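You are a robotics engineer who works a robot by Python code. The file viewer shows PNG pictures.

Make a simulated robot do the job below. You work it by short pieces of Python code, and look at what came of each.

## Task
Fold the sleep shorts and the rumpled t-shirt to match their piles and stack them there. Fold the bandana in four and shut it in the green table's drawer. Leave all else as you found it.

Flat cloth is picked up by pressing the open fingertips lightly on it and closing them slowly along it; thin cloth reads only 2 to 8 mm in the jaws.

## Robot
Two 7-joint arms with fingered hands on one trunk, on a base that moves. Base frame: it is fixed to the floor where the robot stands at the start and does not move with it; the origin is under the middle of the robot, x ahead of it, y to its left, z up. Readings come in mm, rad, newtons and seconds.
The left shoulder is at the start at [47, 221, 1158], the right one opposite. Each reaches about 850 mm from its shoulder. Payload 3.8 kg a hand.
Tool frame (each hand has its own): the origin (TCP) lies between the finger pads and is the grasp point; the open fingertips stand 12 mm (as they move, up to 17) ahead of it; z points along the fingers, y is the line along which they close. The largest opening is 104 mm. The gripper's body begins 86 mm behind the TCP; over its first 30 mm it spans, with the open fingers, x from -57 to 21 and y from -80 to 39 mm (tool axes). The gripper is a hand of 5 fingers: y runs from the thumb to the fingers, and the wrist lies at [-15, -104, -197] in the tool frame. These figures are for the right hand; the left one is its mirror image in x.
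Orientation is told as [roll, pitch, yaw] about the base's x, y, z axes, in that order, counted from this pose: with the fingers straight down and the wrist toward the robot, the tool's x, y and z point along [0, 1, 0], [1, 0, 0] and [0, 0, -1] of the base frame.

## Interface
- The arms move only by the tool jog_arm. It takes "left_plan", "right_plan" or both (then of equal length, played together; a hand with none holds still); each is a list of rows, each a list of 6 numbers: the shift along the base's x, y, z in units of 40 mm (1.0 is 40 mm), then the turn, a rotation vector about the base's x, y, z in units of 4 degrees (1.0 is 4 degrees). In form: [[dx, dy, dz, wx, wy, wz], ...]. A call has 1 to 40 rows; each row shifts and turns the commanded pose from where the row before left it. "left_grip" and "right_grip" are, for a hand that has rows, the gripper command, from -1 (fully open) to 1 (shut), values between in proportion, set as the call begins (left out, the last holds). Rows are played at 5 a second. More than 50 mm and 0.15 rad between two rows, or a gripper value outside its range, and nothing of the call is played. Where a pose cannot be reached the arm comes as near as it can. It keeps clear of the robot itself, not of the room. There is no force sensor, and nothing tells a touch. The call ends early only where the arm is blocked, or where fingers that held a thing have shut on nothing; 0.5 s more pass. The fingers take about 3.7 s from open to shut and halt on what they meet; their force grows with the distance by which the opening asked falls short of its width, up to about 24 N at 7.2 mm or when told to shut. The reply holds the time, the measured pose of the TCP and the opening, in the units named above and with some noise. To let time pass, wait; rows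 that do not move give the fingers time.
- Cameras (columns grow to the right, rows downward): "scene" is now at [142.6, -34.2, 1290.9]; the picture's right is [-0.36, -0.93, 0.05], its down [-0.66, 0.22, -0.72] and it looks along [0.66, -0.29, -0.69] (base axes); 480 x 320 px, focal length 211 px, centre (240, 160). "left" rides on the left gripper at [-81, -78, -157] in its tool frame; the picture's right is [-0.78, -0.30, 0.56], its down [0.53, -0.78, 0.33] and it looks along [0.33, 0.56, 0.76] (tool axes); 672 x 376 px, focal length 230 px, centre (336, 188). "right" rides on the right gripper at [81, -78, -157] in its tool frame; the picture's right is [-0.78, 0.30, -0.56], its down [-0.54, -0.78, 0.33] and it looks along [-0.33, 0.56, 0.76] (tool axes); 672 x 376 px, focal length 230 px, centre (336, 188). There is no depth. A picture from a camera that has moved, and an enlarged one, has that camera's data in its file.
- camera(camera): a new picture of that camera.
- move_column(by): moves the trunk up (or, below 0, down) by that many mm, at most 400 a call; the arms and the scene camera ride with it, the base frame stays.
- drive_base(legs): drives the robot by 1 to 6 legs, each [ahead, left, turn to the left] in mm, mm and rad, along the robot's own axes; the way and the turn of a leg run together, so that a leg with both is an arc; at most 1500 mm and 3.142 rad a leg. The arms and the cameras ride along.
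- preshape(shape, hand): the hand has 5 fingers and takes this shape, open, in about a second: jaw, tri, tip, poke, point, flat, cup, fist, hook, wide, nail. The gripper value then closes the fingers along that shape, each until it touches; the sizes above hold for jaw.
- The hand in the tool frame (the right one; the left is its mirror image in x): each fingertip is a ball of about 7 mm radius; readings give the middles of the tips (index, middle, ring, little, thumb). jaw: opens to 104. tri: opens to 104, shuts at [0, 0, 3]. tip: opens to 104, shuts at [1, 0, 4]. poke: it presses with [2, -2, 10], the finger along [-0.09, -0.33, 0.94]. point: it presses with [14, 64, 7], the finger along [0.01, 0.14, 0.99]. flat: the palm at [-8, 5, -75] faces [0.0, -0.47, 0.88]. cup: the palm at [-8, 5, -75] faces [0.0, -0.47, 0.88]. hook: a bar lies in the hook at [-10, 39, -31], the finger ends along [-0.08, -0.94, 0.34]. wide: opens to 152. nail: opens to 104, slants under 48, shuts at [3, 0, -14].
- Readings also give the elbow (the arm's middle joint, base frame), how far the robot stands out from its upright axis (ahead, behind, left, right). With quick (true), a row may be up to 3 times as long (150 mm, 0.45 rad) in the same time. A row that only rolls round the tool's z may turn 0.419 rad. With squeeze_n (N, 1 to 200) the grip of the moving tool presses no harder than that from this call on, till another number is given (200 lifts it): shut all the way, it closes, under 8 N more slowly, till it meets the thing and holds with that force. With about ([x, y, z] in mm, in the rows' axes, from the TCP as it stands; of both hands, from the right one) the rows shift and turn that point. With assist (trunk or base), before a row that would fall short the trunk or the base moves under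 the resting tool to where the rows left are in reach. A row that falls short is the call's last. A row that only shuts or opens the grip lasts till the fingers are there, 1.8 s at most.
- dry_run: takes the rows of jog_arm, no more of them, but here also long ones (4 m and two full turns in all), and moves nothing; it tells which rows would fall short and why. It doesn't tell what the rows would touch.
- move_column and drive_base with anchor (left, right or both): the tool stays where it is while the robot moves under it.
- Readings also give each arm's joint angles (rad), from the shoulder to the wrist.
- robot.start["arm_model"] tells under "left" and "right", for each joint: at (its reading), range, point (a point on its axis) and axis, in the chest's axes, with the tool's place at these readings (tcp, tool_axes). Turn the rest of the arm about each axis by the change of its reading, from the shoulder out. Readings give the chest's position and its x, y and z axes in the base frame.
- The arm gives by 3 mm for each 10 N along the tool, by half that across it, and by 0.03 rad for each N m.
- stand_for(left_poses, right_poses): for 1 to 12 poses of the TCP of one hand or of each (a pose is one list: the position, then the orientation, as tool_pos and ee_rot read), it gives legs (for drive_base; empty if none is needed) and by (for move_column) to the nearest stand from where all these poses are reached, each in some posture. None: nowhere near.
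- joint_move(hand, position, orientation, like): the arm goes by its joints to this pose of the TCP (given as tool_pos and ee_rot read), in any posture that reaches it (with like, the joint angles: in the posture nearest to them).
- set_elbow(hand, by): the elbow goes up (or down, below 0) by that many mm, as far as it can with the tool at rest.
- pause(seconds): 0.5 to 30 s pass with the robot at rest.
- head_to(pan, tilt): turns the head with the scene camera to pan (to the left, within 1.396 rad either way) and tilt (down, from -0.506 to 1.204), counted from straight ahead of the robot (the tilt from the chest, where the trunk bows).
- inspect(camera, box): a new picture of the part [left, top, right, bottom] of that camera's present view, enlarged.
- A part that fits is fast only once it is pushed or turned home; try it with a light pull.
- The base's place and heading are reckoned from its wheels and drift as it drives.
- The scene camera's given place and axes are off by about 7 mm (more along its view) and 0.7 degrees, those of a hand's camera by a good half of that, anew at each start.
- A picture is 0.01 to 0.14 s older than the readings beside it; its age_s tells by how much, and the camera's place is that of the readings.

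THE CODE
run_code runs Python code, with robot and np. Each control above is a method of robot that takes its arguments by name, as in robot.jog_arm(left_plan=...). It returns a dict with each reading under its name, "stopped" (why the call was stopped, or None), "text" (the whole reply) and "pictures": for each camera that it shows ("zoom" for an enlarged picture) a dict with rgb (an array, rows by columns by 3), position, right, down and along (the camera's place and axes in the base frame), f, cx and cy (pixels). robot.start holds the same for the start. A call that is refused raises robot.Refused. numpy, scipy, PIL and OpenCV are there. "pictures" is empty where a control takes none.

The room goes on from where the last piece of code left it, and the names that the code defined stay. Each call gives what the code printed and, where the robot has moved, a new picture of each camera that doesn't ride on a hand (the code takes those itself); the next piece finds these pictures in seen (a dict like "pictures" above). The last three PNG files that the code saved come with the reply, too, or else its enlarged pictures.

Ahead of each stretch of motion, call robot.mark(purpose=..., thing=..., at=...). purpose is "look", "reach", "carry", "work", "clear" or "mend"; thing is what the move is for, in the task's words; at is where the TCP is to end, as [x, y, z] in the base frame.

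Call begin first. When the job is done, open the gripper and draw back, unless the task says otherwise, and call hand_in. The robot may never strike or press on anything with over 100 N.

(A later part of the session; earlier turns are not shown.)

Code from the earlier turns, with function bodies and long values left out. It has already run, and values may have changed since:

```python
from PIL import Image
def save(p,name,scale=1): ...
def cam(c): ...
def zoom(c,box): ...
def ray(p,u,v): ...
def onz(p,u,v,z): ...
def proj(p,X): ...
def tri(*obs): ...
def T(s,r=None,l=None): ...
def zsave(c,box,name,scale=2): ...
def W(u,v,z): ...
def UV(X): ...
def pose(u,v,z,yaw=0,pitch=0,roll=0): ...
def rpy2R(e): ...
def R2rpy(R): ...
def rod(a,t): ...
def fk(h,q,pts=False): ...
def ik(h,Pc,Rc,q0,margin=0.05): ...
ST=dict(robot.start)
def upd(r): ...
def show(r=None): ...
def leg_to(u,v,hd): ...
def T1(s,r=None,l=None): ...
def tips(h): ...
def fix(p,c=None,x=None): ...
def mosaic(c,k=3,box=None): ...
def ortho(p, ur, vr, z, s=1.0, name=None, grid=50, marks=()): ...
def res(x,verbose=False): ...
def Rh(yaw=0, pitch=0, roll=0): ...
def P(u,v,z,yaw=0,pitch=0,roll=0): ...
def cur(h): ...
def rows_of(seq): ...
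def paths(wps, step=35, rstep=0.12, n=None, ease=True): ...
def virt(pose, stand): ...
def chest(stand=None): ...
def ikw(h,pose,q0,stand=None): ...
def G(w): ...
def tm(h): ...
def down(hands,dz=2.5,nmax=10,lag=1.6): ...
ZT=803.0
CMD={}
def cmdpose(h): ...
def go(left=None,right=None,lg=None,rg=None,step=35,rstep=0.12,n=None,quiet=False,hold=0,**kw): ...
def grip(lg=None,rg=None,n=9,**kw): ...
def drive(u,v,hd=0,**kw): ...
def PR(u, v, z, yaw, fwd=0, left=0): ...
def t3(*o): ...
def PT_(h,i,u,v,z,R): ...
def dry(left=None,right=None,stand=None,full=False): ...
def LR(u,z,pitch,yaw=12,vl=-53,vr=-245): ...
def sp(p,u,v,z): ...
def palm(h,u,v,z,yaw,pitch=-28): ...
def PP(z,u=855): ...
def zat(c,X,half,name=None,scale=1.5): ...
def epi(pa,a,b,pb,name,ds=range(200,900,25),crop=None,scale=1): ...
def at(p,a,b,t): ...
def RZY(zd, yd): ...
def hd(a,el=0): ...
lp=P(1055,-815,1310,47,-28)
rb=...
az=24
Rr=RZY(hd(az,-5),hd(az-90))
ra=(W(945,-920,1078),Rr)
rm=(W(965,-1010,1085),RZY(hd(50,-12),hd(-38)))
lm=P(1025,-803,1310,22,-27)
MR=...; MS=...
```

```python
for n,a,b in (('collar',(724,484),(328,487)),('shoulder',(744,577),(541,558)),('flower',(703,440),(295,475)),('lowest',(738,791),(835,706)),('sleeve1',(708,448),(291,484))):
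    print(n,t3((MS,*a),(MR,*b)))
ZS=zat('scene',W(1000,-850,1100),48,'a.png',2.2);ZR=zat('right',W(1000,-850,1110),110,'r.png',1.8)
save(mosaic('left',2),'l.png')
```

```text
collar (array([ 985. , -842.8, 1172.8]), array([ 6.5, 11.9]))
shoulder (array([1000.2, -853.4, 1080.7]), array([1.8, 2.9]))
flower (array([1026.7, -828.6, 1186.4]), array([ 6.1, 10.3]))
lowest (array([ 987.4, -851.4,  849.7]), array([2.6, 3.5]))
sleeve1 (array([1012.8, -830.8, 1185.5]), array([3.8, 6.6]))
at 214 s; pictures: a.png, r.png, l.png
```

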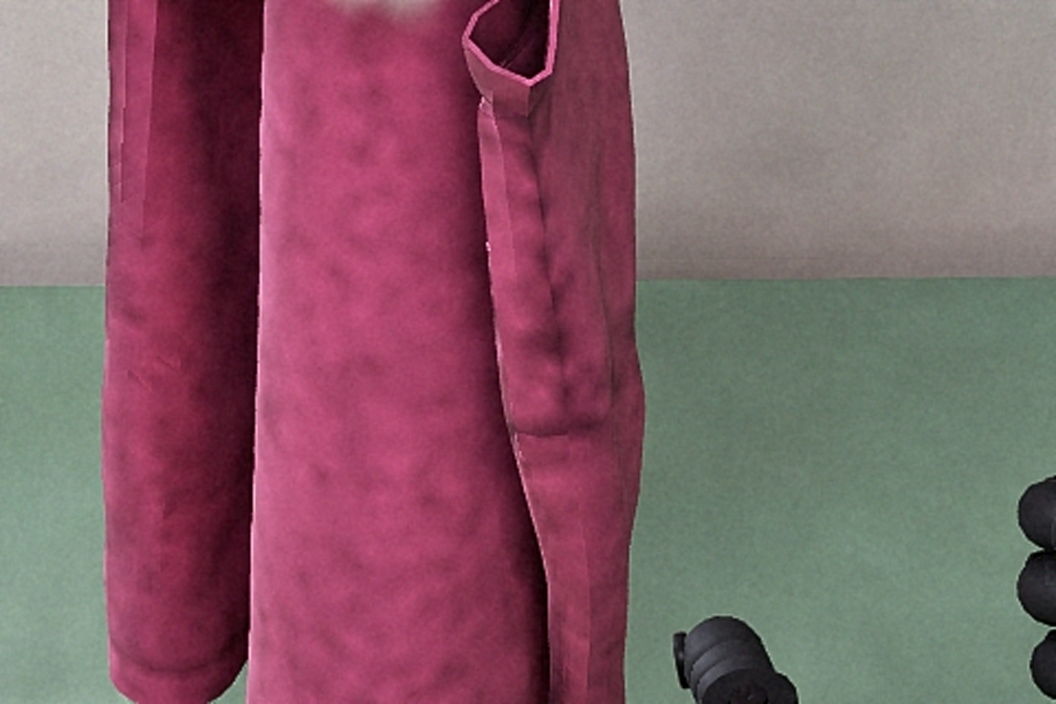

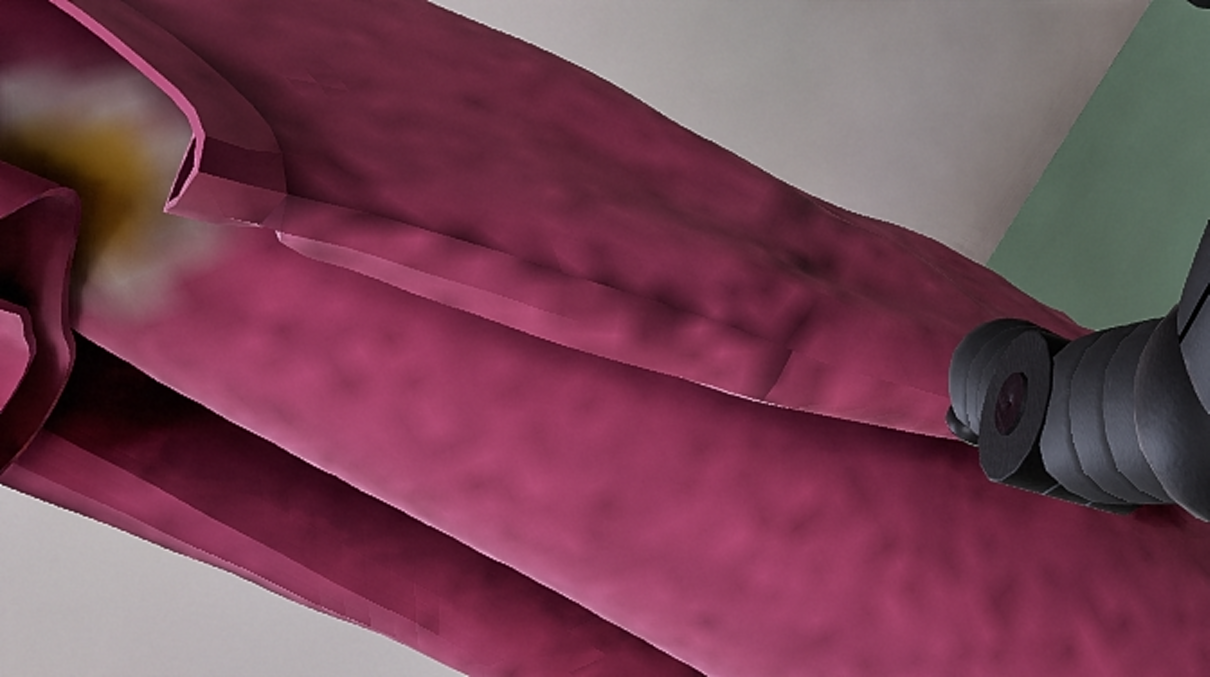

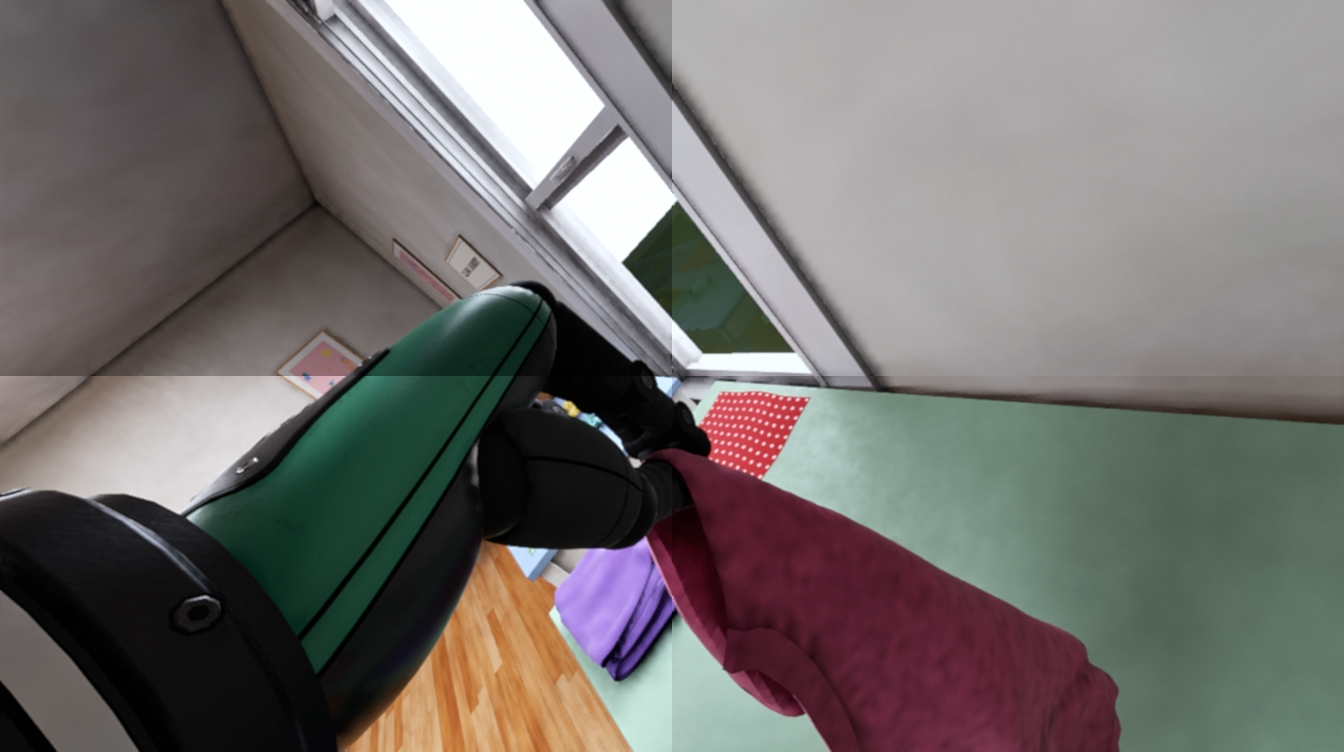

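```python
Rr=RZY(hd(22,-3),hd(-68))
a=[PT_('right',4,965,-842,1135,Rr),PT_('right',4,985,-837,1145,Rr),PT_('right',4,1016,-840,1145,Rr)]
b=[PT_('right',4,1022,-853,1112,Rr),PT_('right',4,1028,-862,1082,Rr)]
if dry(None,a+b):
    r=go(right=a,step=14,quiet=True)
    zat('scene',W(1000,-850,1130),60,'a.png',2)
    r=go(right=b,step=12,hold=2)
    zat('scene',W(1000,-850,1100),60,'b.png',2);save(mosaic('right',2),'r.png')
```

```text
every row is in reach
left uvz [1055.5 -815.5 1309.8] rot [-0.0, -0.48, 1.05] w 0.0 q [2.13, -0.08, -1.55, 1.0, 0.8, -2.01, 1.5]
right uvz [1039.9 -898.5 1082.9] rot [1.52, 0.0, -0.96] w 60.5 q [0.48, 0.3, -0.8, 2.0, -0.84, -1.29, 2.62]
t 220.2 base [645.8, -706.1, 0.232] uv [ 467.8 -834.7    0. ] chest [642.4, -706.4, 1214.6] bow 0.078 out [600.0, 350.0, 310.0, 350.0]
at 222 s; pictures: scene, a.png, b.png, r.png
```

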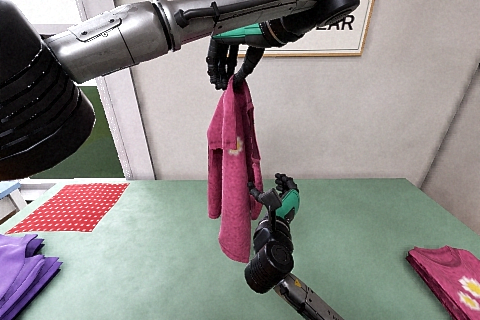

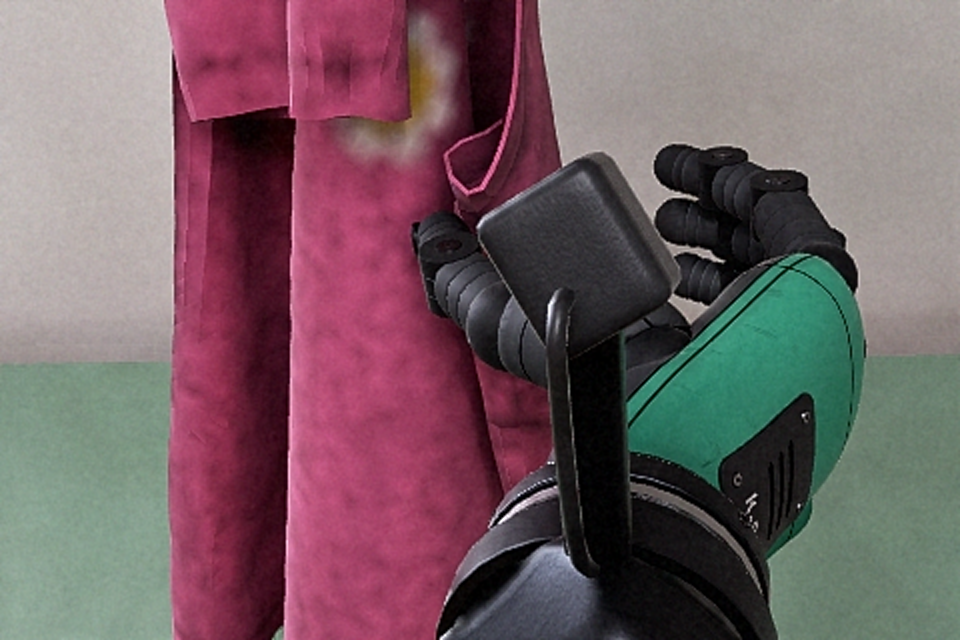

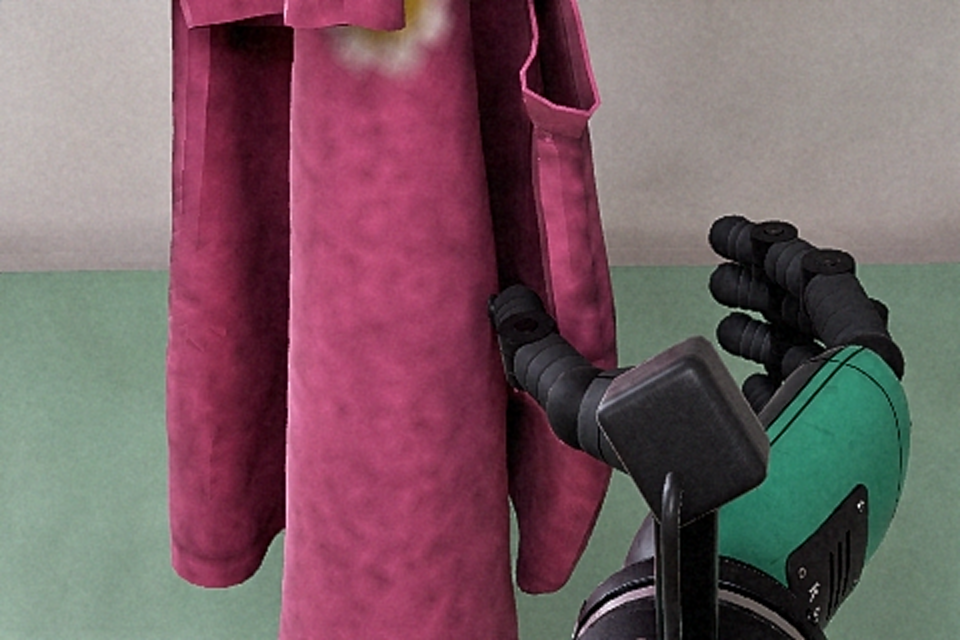

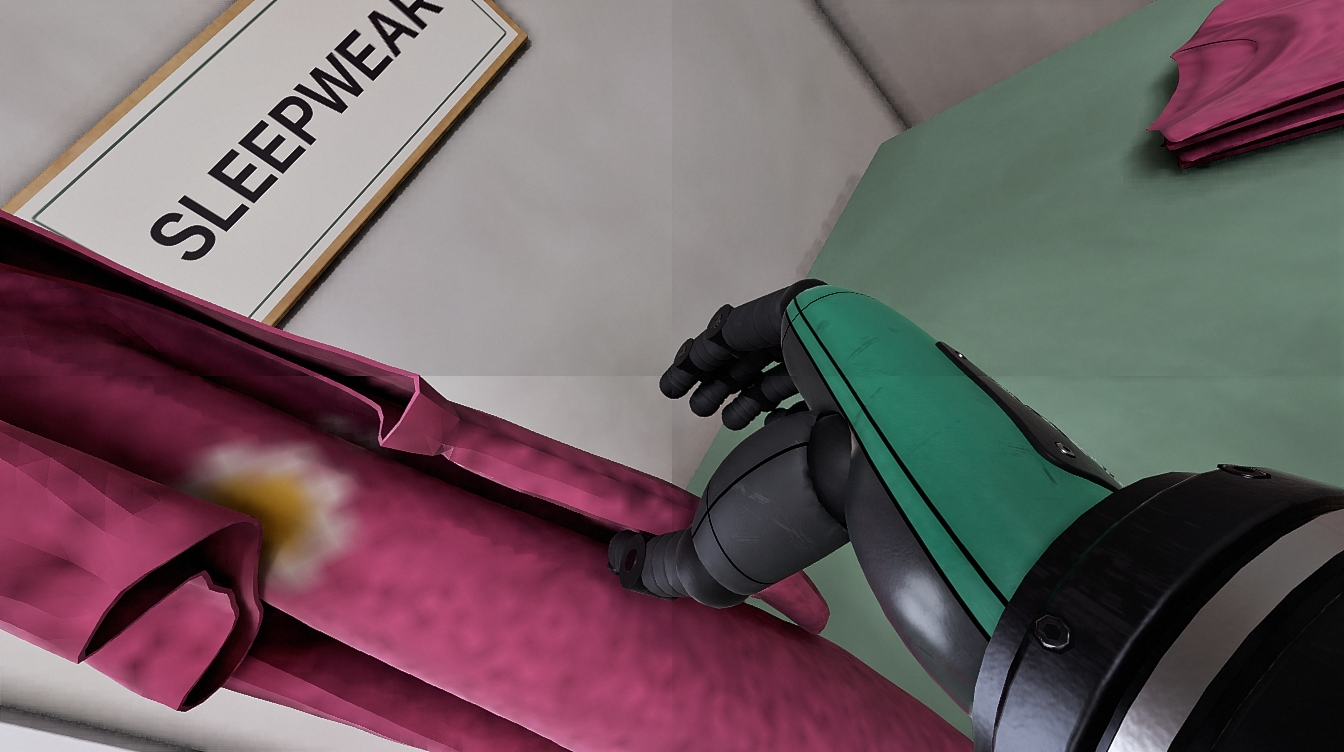

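```python
r=grip(rg=1,n=11);print(ST['right_fingertips'])
l1=P(1060,-770,1305,20,-28);l2=P(1080,-712,1290,-5,-30)
r1=(W(1045,-945,1180),RZY(hd(35,-30),hd(-35,15)));r2=P(1080,-958,1290,5,-30)
if dry([l1,l2],[r1,r2]):
    robot.mark(purpose='work',thing='t-shirt',at=r2[0].tolist())
    r=go([l1,l2],[r1,r2],step=22,rstep=.08,hold=6)
    MS=mosaic('scene',3,[120,0,360,320]);Image.fromarray(MS['rgb'][:,300:1140]).save('s.png');save(cam('left'),'l.png',1.5);save(cam('right'),'r.png',1.5)
```

```text
widths 0.0 0.0
[[7.0, 4.6, 4.6], [-10.3, 1.6, 4.2], [-26.6, 1.1, 0.3], [-43.4, 2.4, -13.4], [0.5, -6.6, 4.5]]
every row is in reach
left uvz [1080.4 -712.6 1289.7] rot [0.0, -0.52, 0.14] w 0.0 q [2.0, 0.78, -1.43, 1.76, 0.96, -1.2, 0.99]
right uvz [1080.2 -956.8 1290.2] rot [0.0, -0.52, 0.32] w 0.0 q [1.49, 0.58, -0.77, 1.76, 0.65, -1.48, 0.71]
t 232.2 base [645.8, -706.1, 0.232] uv [ 467.8 -834.7    0. ] chest [642.5, -706.3, 1214.1] bow 0.078 out [640.0, 350.0, 470.0, 440.0]
at 232 s; pictures: scene, s.png, l.png, r.png
```

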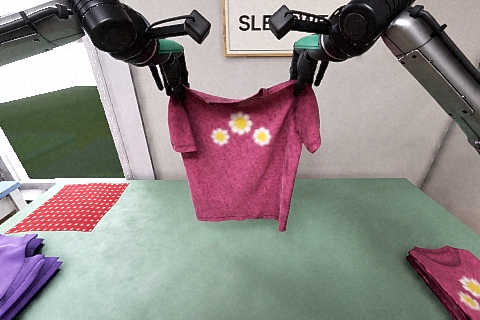

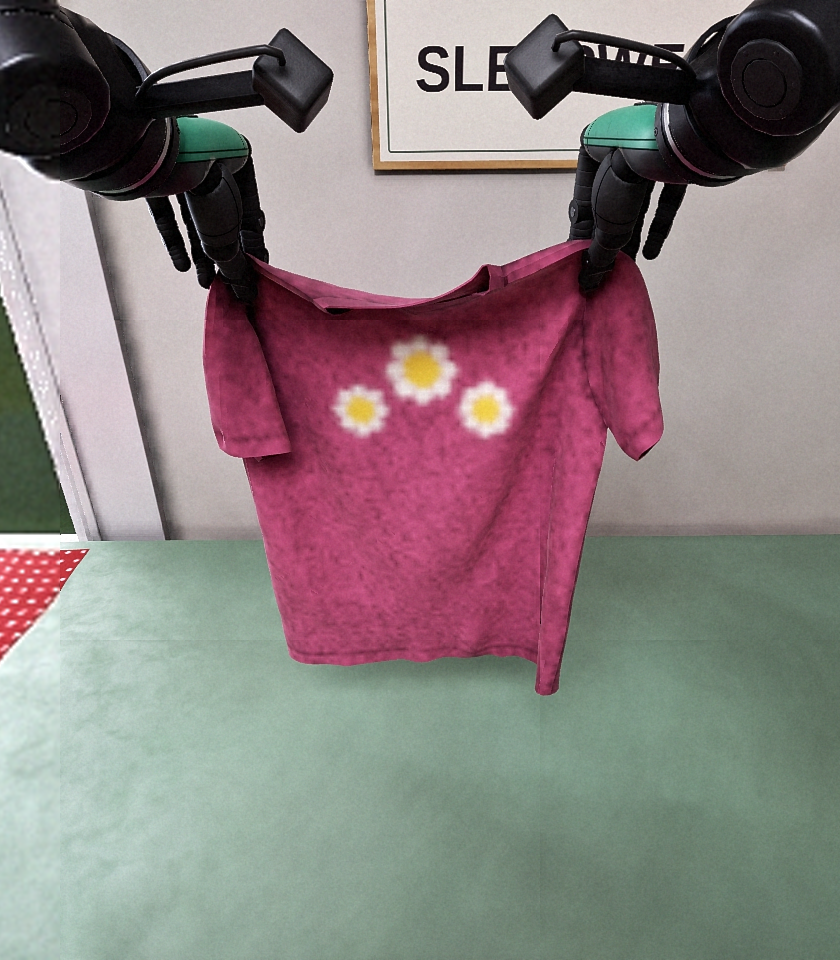

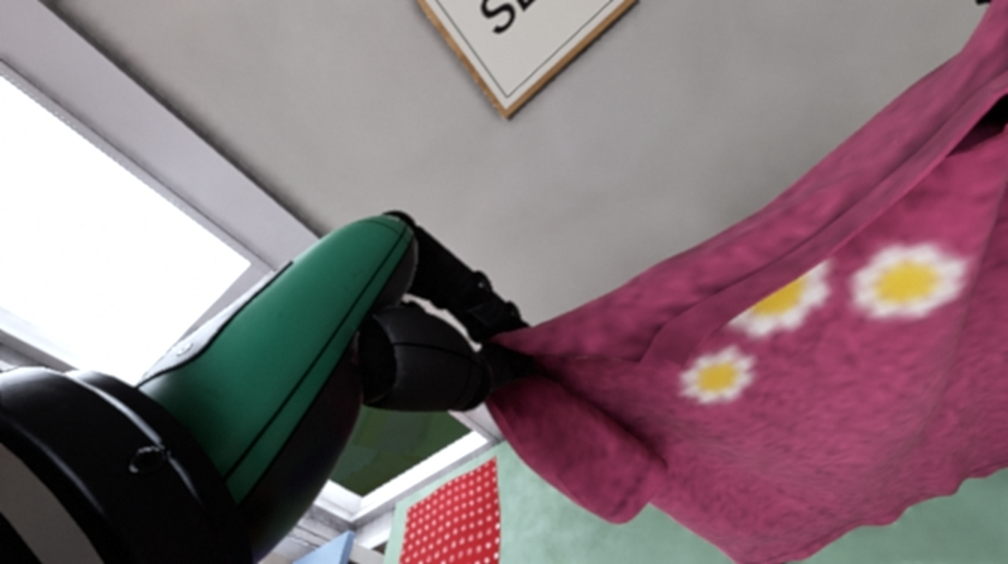

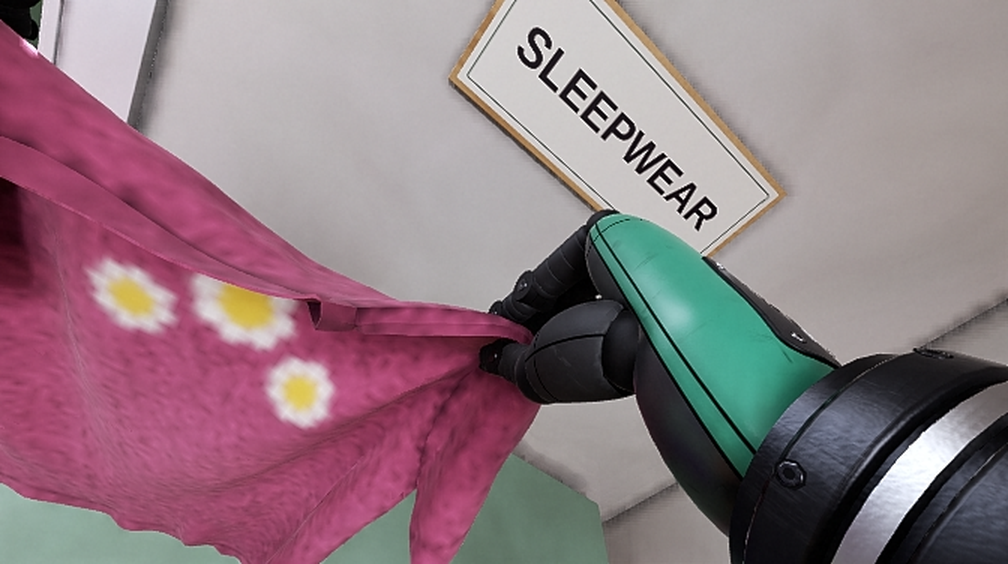

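```python
l2=PR(1140,-706,1285,-30,28,8);r2=PR(1140,-963,1285,25,28,0)
if dry([l2],[r2]):
    r=go([l2],[r2],step=15,rstep=.07,hold=6)
    MS=mosaic('scene',3,[120,0,360,320]);Image.fromarray(MS['rgb'][:,300:1140]).save('s.png');save(cam('left'),'l.png',1.5);save(cam('right'),'r.png',1.5)
```

```text
every row is in reach
left uvz [1140.4 -706.5 1284.1] rot [0.39, -0.35, -0.36] w 0.0 q [1.99, 0.63, -1.44, 1.38, 1.22, -1.04, 0.2]
right uvz [1139.5 -962.  1285.3] rot [-0.22, -0.44, 0.71] w 0.0 q [1.56, 0.51, -0.79, 1.42, 0.86, -1.27, 0.17]
t 236.2 base [645.8, -706.1, 0.232] uv [ 467.8 -834.7    0. ] chest [642.6, -706.3, 1214.1] bow 0.079 out [700.0, 350.0, 440.0, 420.0]
at 237 s; pictures: scene, s.png, l.png, r.png
```

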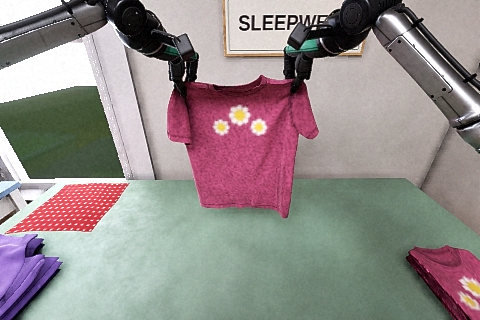

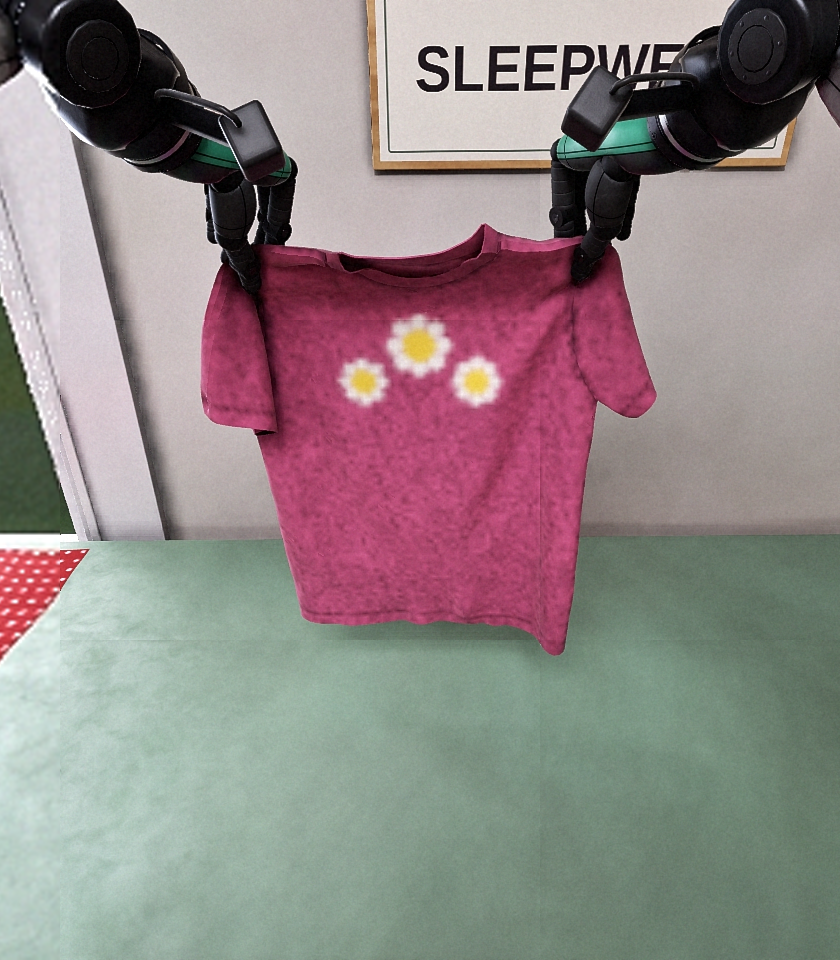

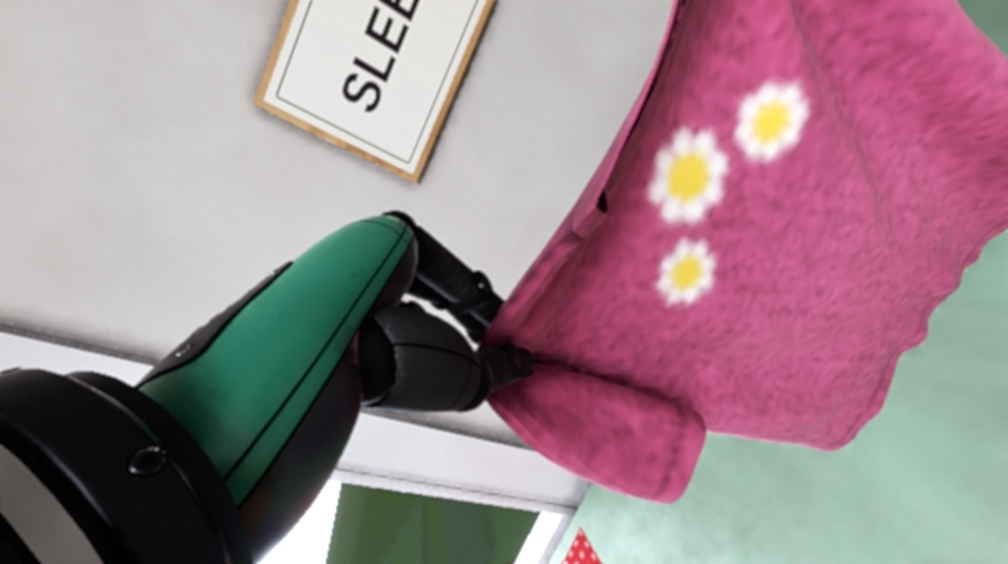

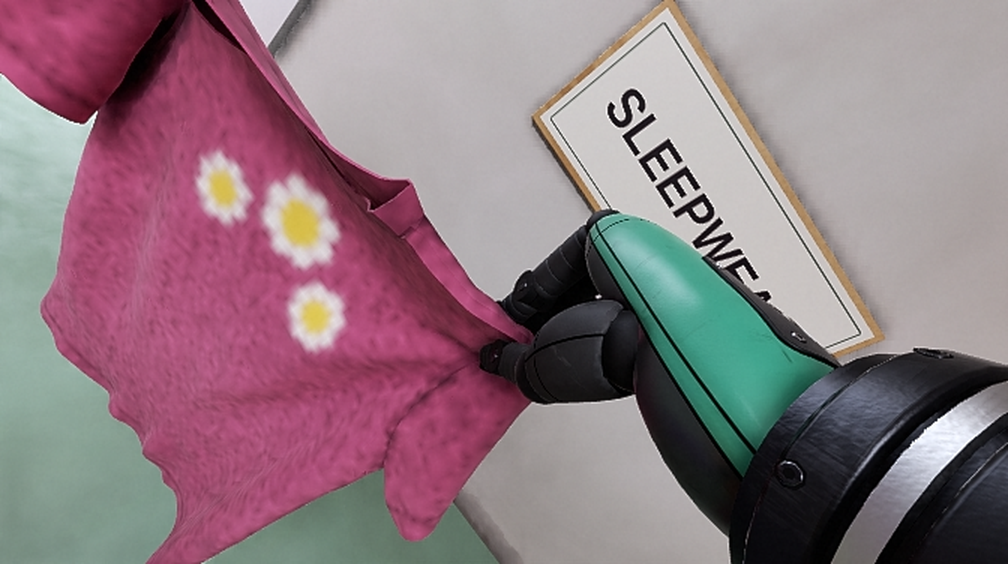

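```python
MR=mosaic('right',2);ML=mosaic('left',2)
print('hem L',t3((MS,603,620),(ML,1125,597),(MR,55,420)))
print('hem R',UV(onz(MS,857,654,870)))
def SH(u,z,fwd,yaw,ll=4): return PR(u,-707,z,-yaw,fwd,ll),PR(u,-962,z,yaw-4,fwd,0)
seq=[SH(1230,1275,38,25,6),SH(1285,1245,42,22),SH(1200,1175,42,22),SH(1090,1080,44,20),SH(990,980,46,18),SH(915,895,48,16),SH(858,826,50,14)]
dry([a[0] for a in seq],[a[1] for a in seq])
for a in seq[1::2]+seq[-1:]: print(ikw('left',a[0],[1.5,.6,-.9,1.5,.6,-1.2,.7]))
```

```text
hem L (array([1147.2, -715.8,  914.7]), array([6.1, 0.5, 9.7]))
hem R [1142.1 -988.6  870. ]
every row is in reach
(array([ 1.6,  0.3, -1. ,  0.8,  0.7, -0.7,  0. ]), np.float64(0.016138987745257606), np.float64(7.045258862142707e-05), array([ 899.2, -363.6, 1222.1]))
(array([ 1.1,  0.9, -1.1,  2. ,  0.1, -0.9,  0.9]), np.float64(0.004247438873154016), np.float64(4.176375938532784e-05), array([ 763. , -241.2, 1107.5]))
(array([ 0.8,  1. , -1.6,  2.2, -0.9, -1.2,  1.6]), np.float64(0.009286983582424656), np.float64(9.012100864344134e-05), array([ 684.2, -228.3, 1073.4]))
(array([ 0.7,  0.9, -1.8,  2.1, -1.1, -1.4,  1.8]), np.float64(0.012053758129013737), np.float64(0.00010384205991749954), array([ 689. , -244.5, 1048.7]))
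at 237 s; pictures: scene, 609_zoom.png, 610_zoom.png, 611_zoom.png
```

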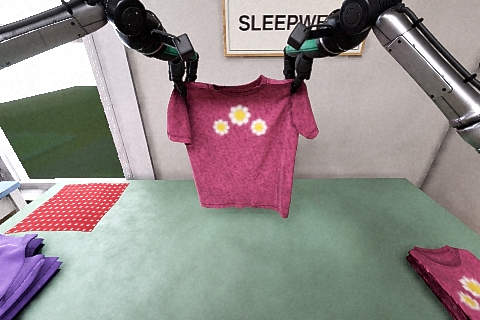

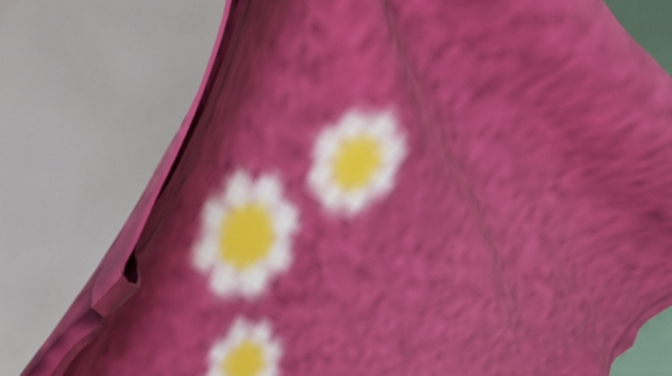

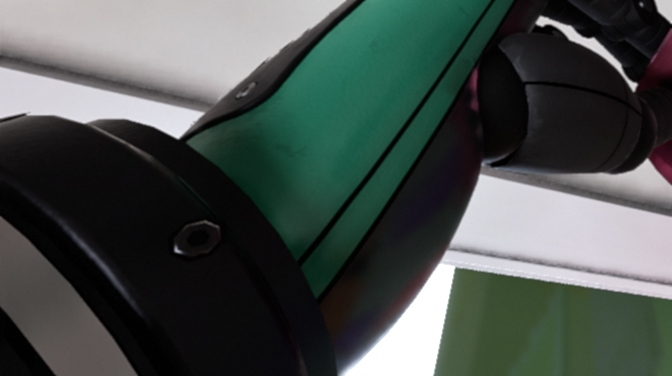

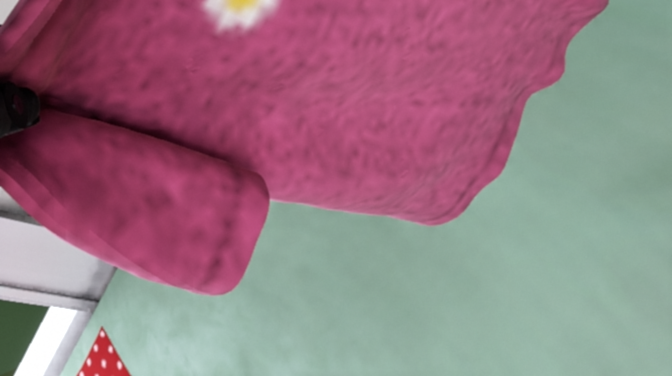

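```python
seq=[SH(1235,1255,38,25,6),SH(1288,1205,42,22),SH(1200,1152,42,22),SH(1090,1068,44,20),SH(990,978,46,18),SH(915,897,48,16),SH(860,830,50,14)]
if dry([a[0] for a in seq],[a[1] for a in seq]):
    r=go([a[0] for a in seq[:2]],[a[1] for a in seq[:2]],step=24,hold=3,quiet=True)
    r=go([a[0] for a in seq[2:]],[a[1] for a in seq[2:]],step=30)
    r=upd(robot.head_to(pan=0,tilt=0.85))
    MS=mosaic('scene',3,[100,40,380,260]);_=ortho(MS,(760,1400),(-1150,-520),ZT+6,.7,'o.png',50);save(cam('left'),'l.png',1.5);save(cam('right'),'r.png',1.5)
```

```text
every row is in reach
left uvz [ 860.2 -707.5  829.4] rot [0.37, -0.81, -0.18] w 0.0 q [0.7, 0.94, -1.8, 2.1, -1.1, -1.37, 1.75]
right uvz [ 858.6 -960.7  830.6] rot [-0.2, -0.85, 0.5] w 0.0 q [-0.15, 0.82, -0.88, 2.09, -1.41, -0.92, 1.73]
t 244.3 base [645.8, -706.1, 0.232] uv [ 467.8 -834.7    0. ] chest [642.2, -706.3, 1214.6] bow 0.078 out [400.0, 350.0, 510.0, 500.0]
at 246 s; pictures: scene, o.png, l.png, r.png
```

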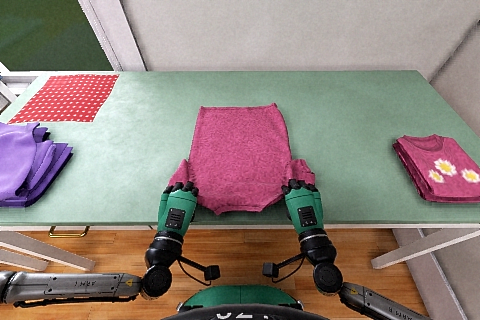

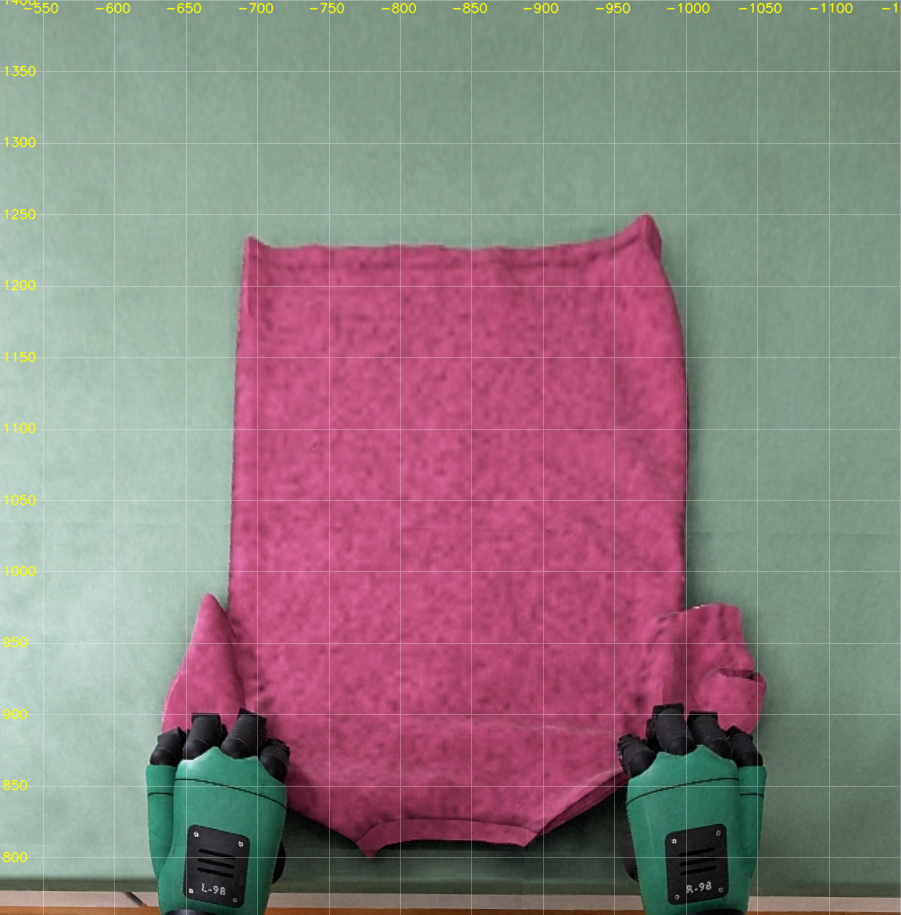

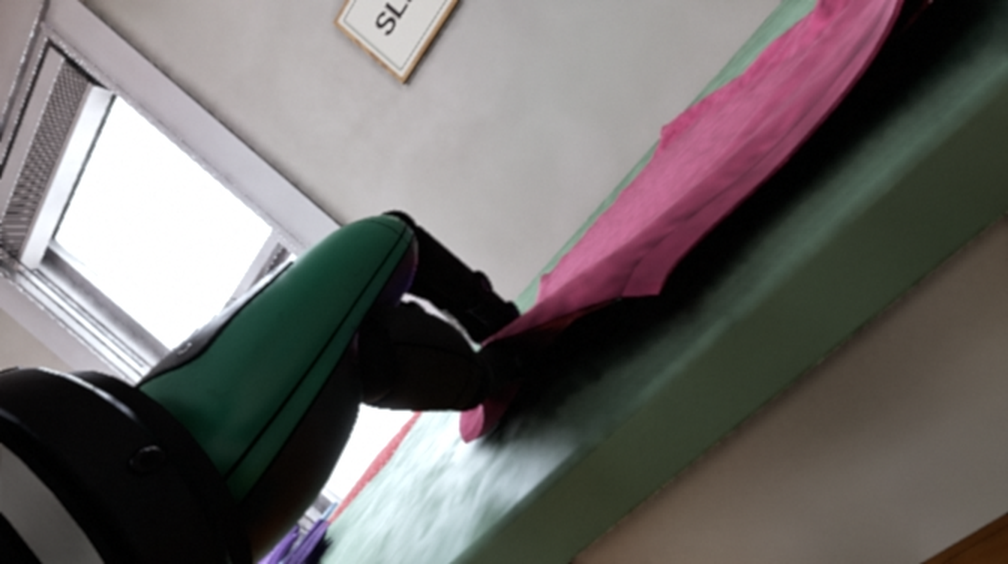

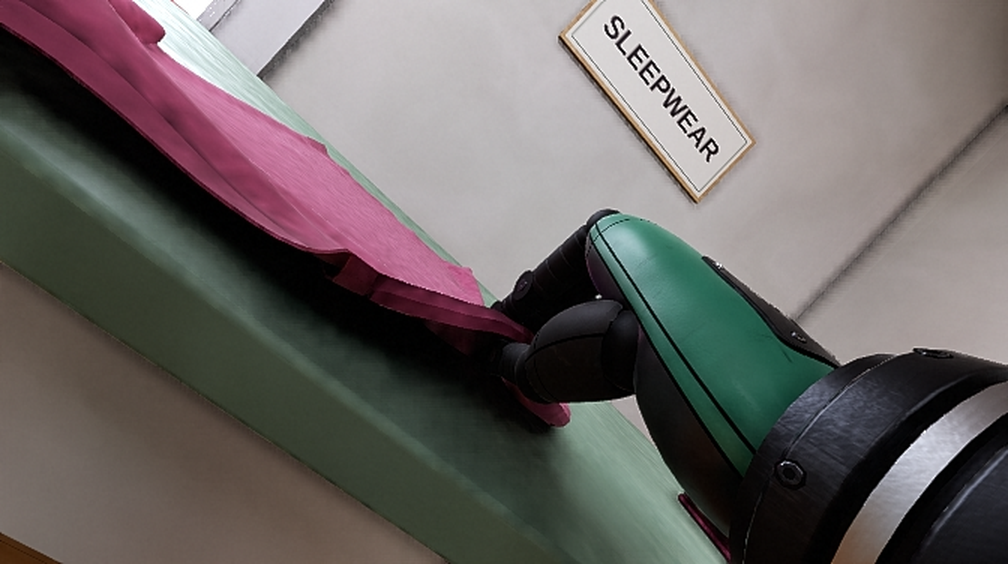

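```python
def SO(u,z,fwd,yaw,dv): return PR(u,-707+dv,z,-yaw,fwd,0),PR(u,-962-dv,z,yaw,fwd,0)
out=[SO(850,832,50,14,0),SO(815,838,50,14,3),SO(825,880,44,22,25),SO(900,950,22,35,110)]
if dry([a[0] for a in out],[a[1] for a in out]):
    robot.mark(purpose='clear',thing='t-shirt',at=out[-1][1][0].tolist())
    r=go([out[0][0]],[out[0][1]],lg=G(30),rg=G(30),n=6,quiet=True)
    r=go([a[0] for a in out[1:]],[a[1] for a in out[1:]],step=22,rstep=.1)
    MS=mosaic('scene',4,[140,90,340,230]);_=ortho(MS,(760,1300),(-1130,-550),ZT+6,.55,'o.png',50);ML=mosaic('left',2);MR=mosaic('right',2);save(ML,'l.png');save(MR,'r.png')
```

```text
every row is in reach
left off by [-57.3 -61.5 -43.8]
right off by [-60.   64.4 -44.5]
left uvz [ 842.7 -658.5  906.2] rot [0.31, -0.58, -0.32] w 31.7 q [0.87, 1.45, -1.72, 2.51, -0.78, -0.9, 1.59]
right uvz [  840.  -1007.6   905.5] rot [-0.32, -0.58, 0.78] w 30.6 q [-0.18, 1.36, -0.67, 2.51, -0.78, -0.81, 1.44]
t 249.5 base [645.8, -706.1, 0.232] uv [ 467.8 -834.7    0. ] chest [642.0, -706.5, 1214.6] bow 0.078 out [410.0, 350.0, 570.0, 570.0]
at 250 s; pictures: scene, o.png, l.png, r.png
```

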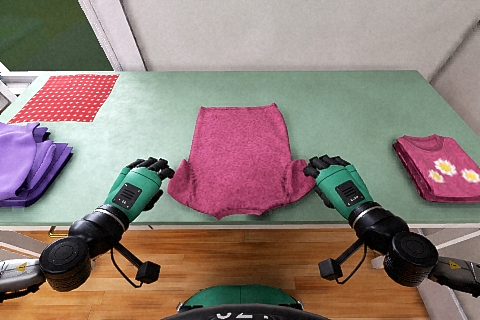

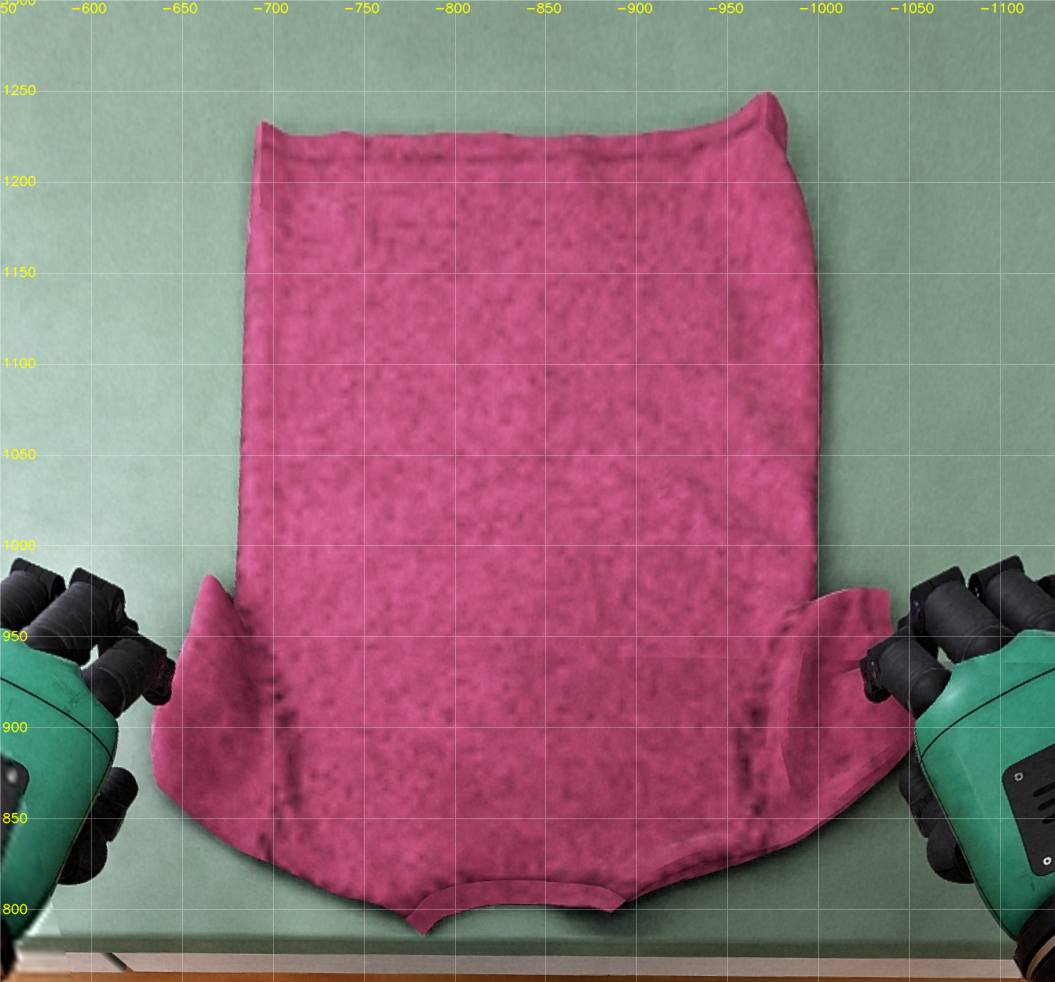

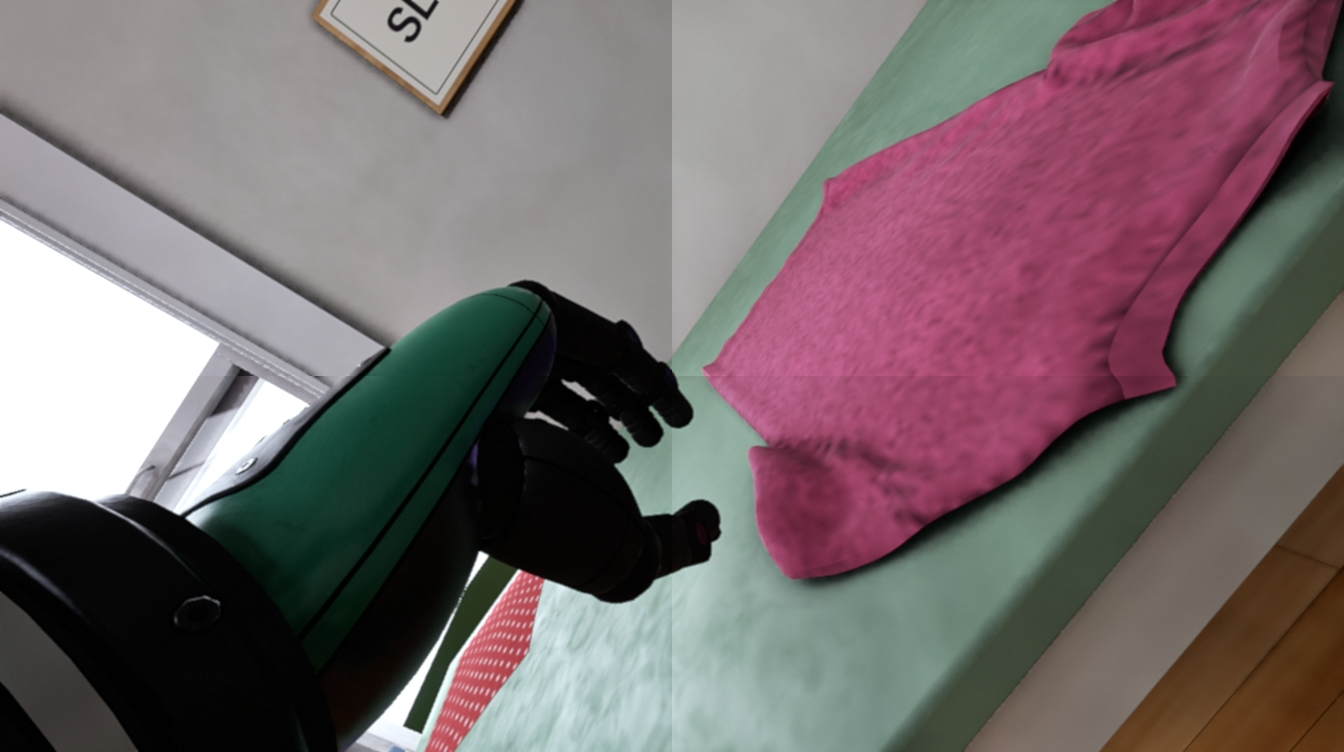

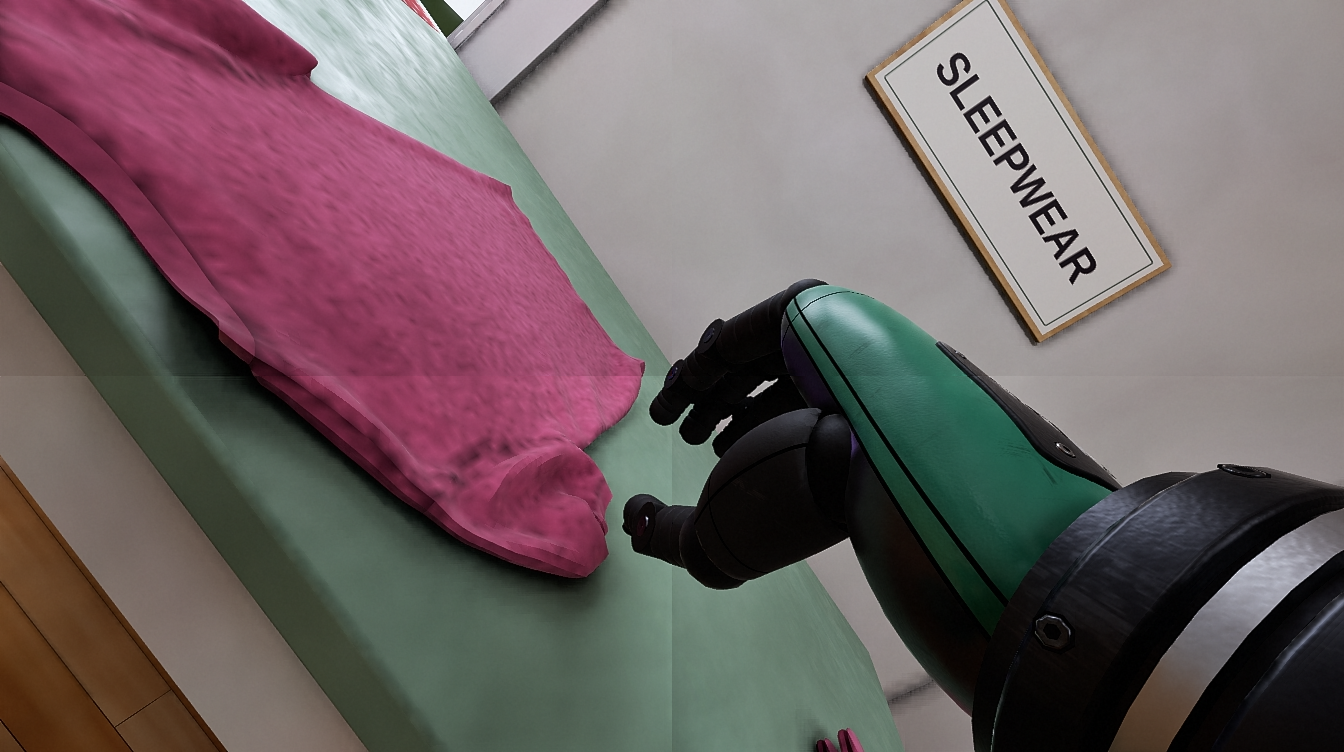

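```python
CMD.clear()
a=zat('scene',W(910,-670,810),40,None,1.3);b=zat('scene',W(910,-1010,810),40,None,1.3)
Image.fromarray(np.hstack([a['rgb'],b['rgb']])).save('a.png')
ZL=zat('left',W(910,-670,815),80,'l.png',1.5);ZR=zat('right',W(910,-1010,815),80,'r.png',1.5)
print('L tip',t3(sp(MS,983,-665,ZT+6),(ML,752,447)));print('L corner',t3(sp(MS,870,-635,ZT+6),(ML,795,579)));print('R hem corner',t3(sp(MS,1249,-972,ZT+6),(MR,644,362),(ML,826,180)));print('L hem corner',t3(sp(MS,1233,-694,ZT+6),(MR,511,187),(ML,703,368)))
```

```text
L tip (array([ 982.3, -664.9,  810.2]), array([0.6, 0.6]))
L corner (array([ 877.8, -628.6,  794.9]), array([1.4, 1.8]))
R hem corner (array([1231. , -968. ,  823.3]), array([0.3, 2.4, 2.4]))
L hem corner (array([1230. , -692.9,  812.4]), array([2.2, 3.5, 3.2]))
at 250 s; pictures: a.png, l.png, r.png
```

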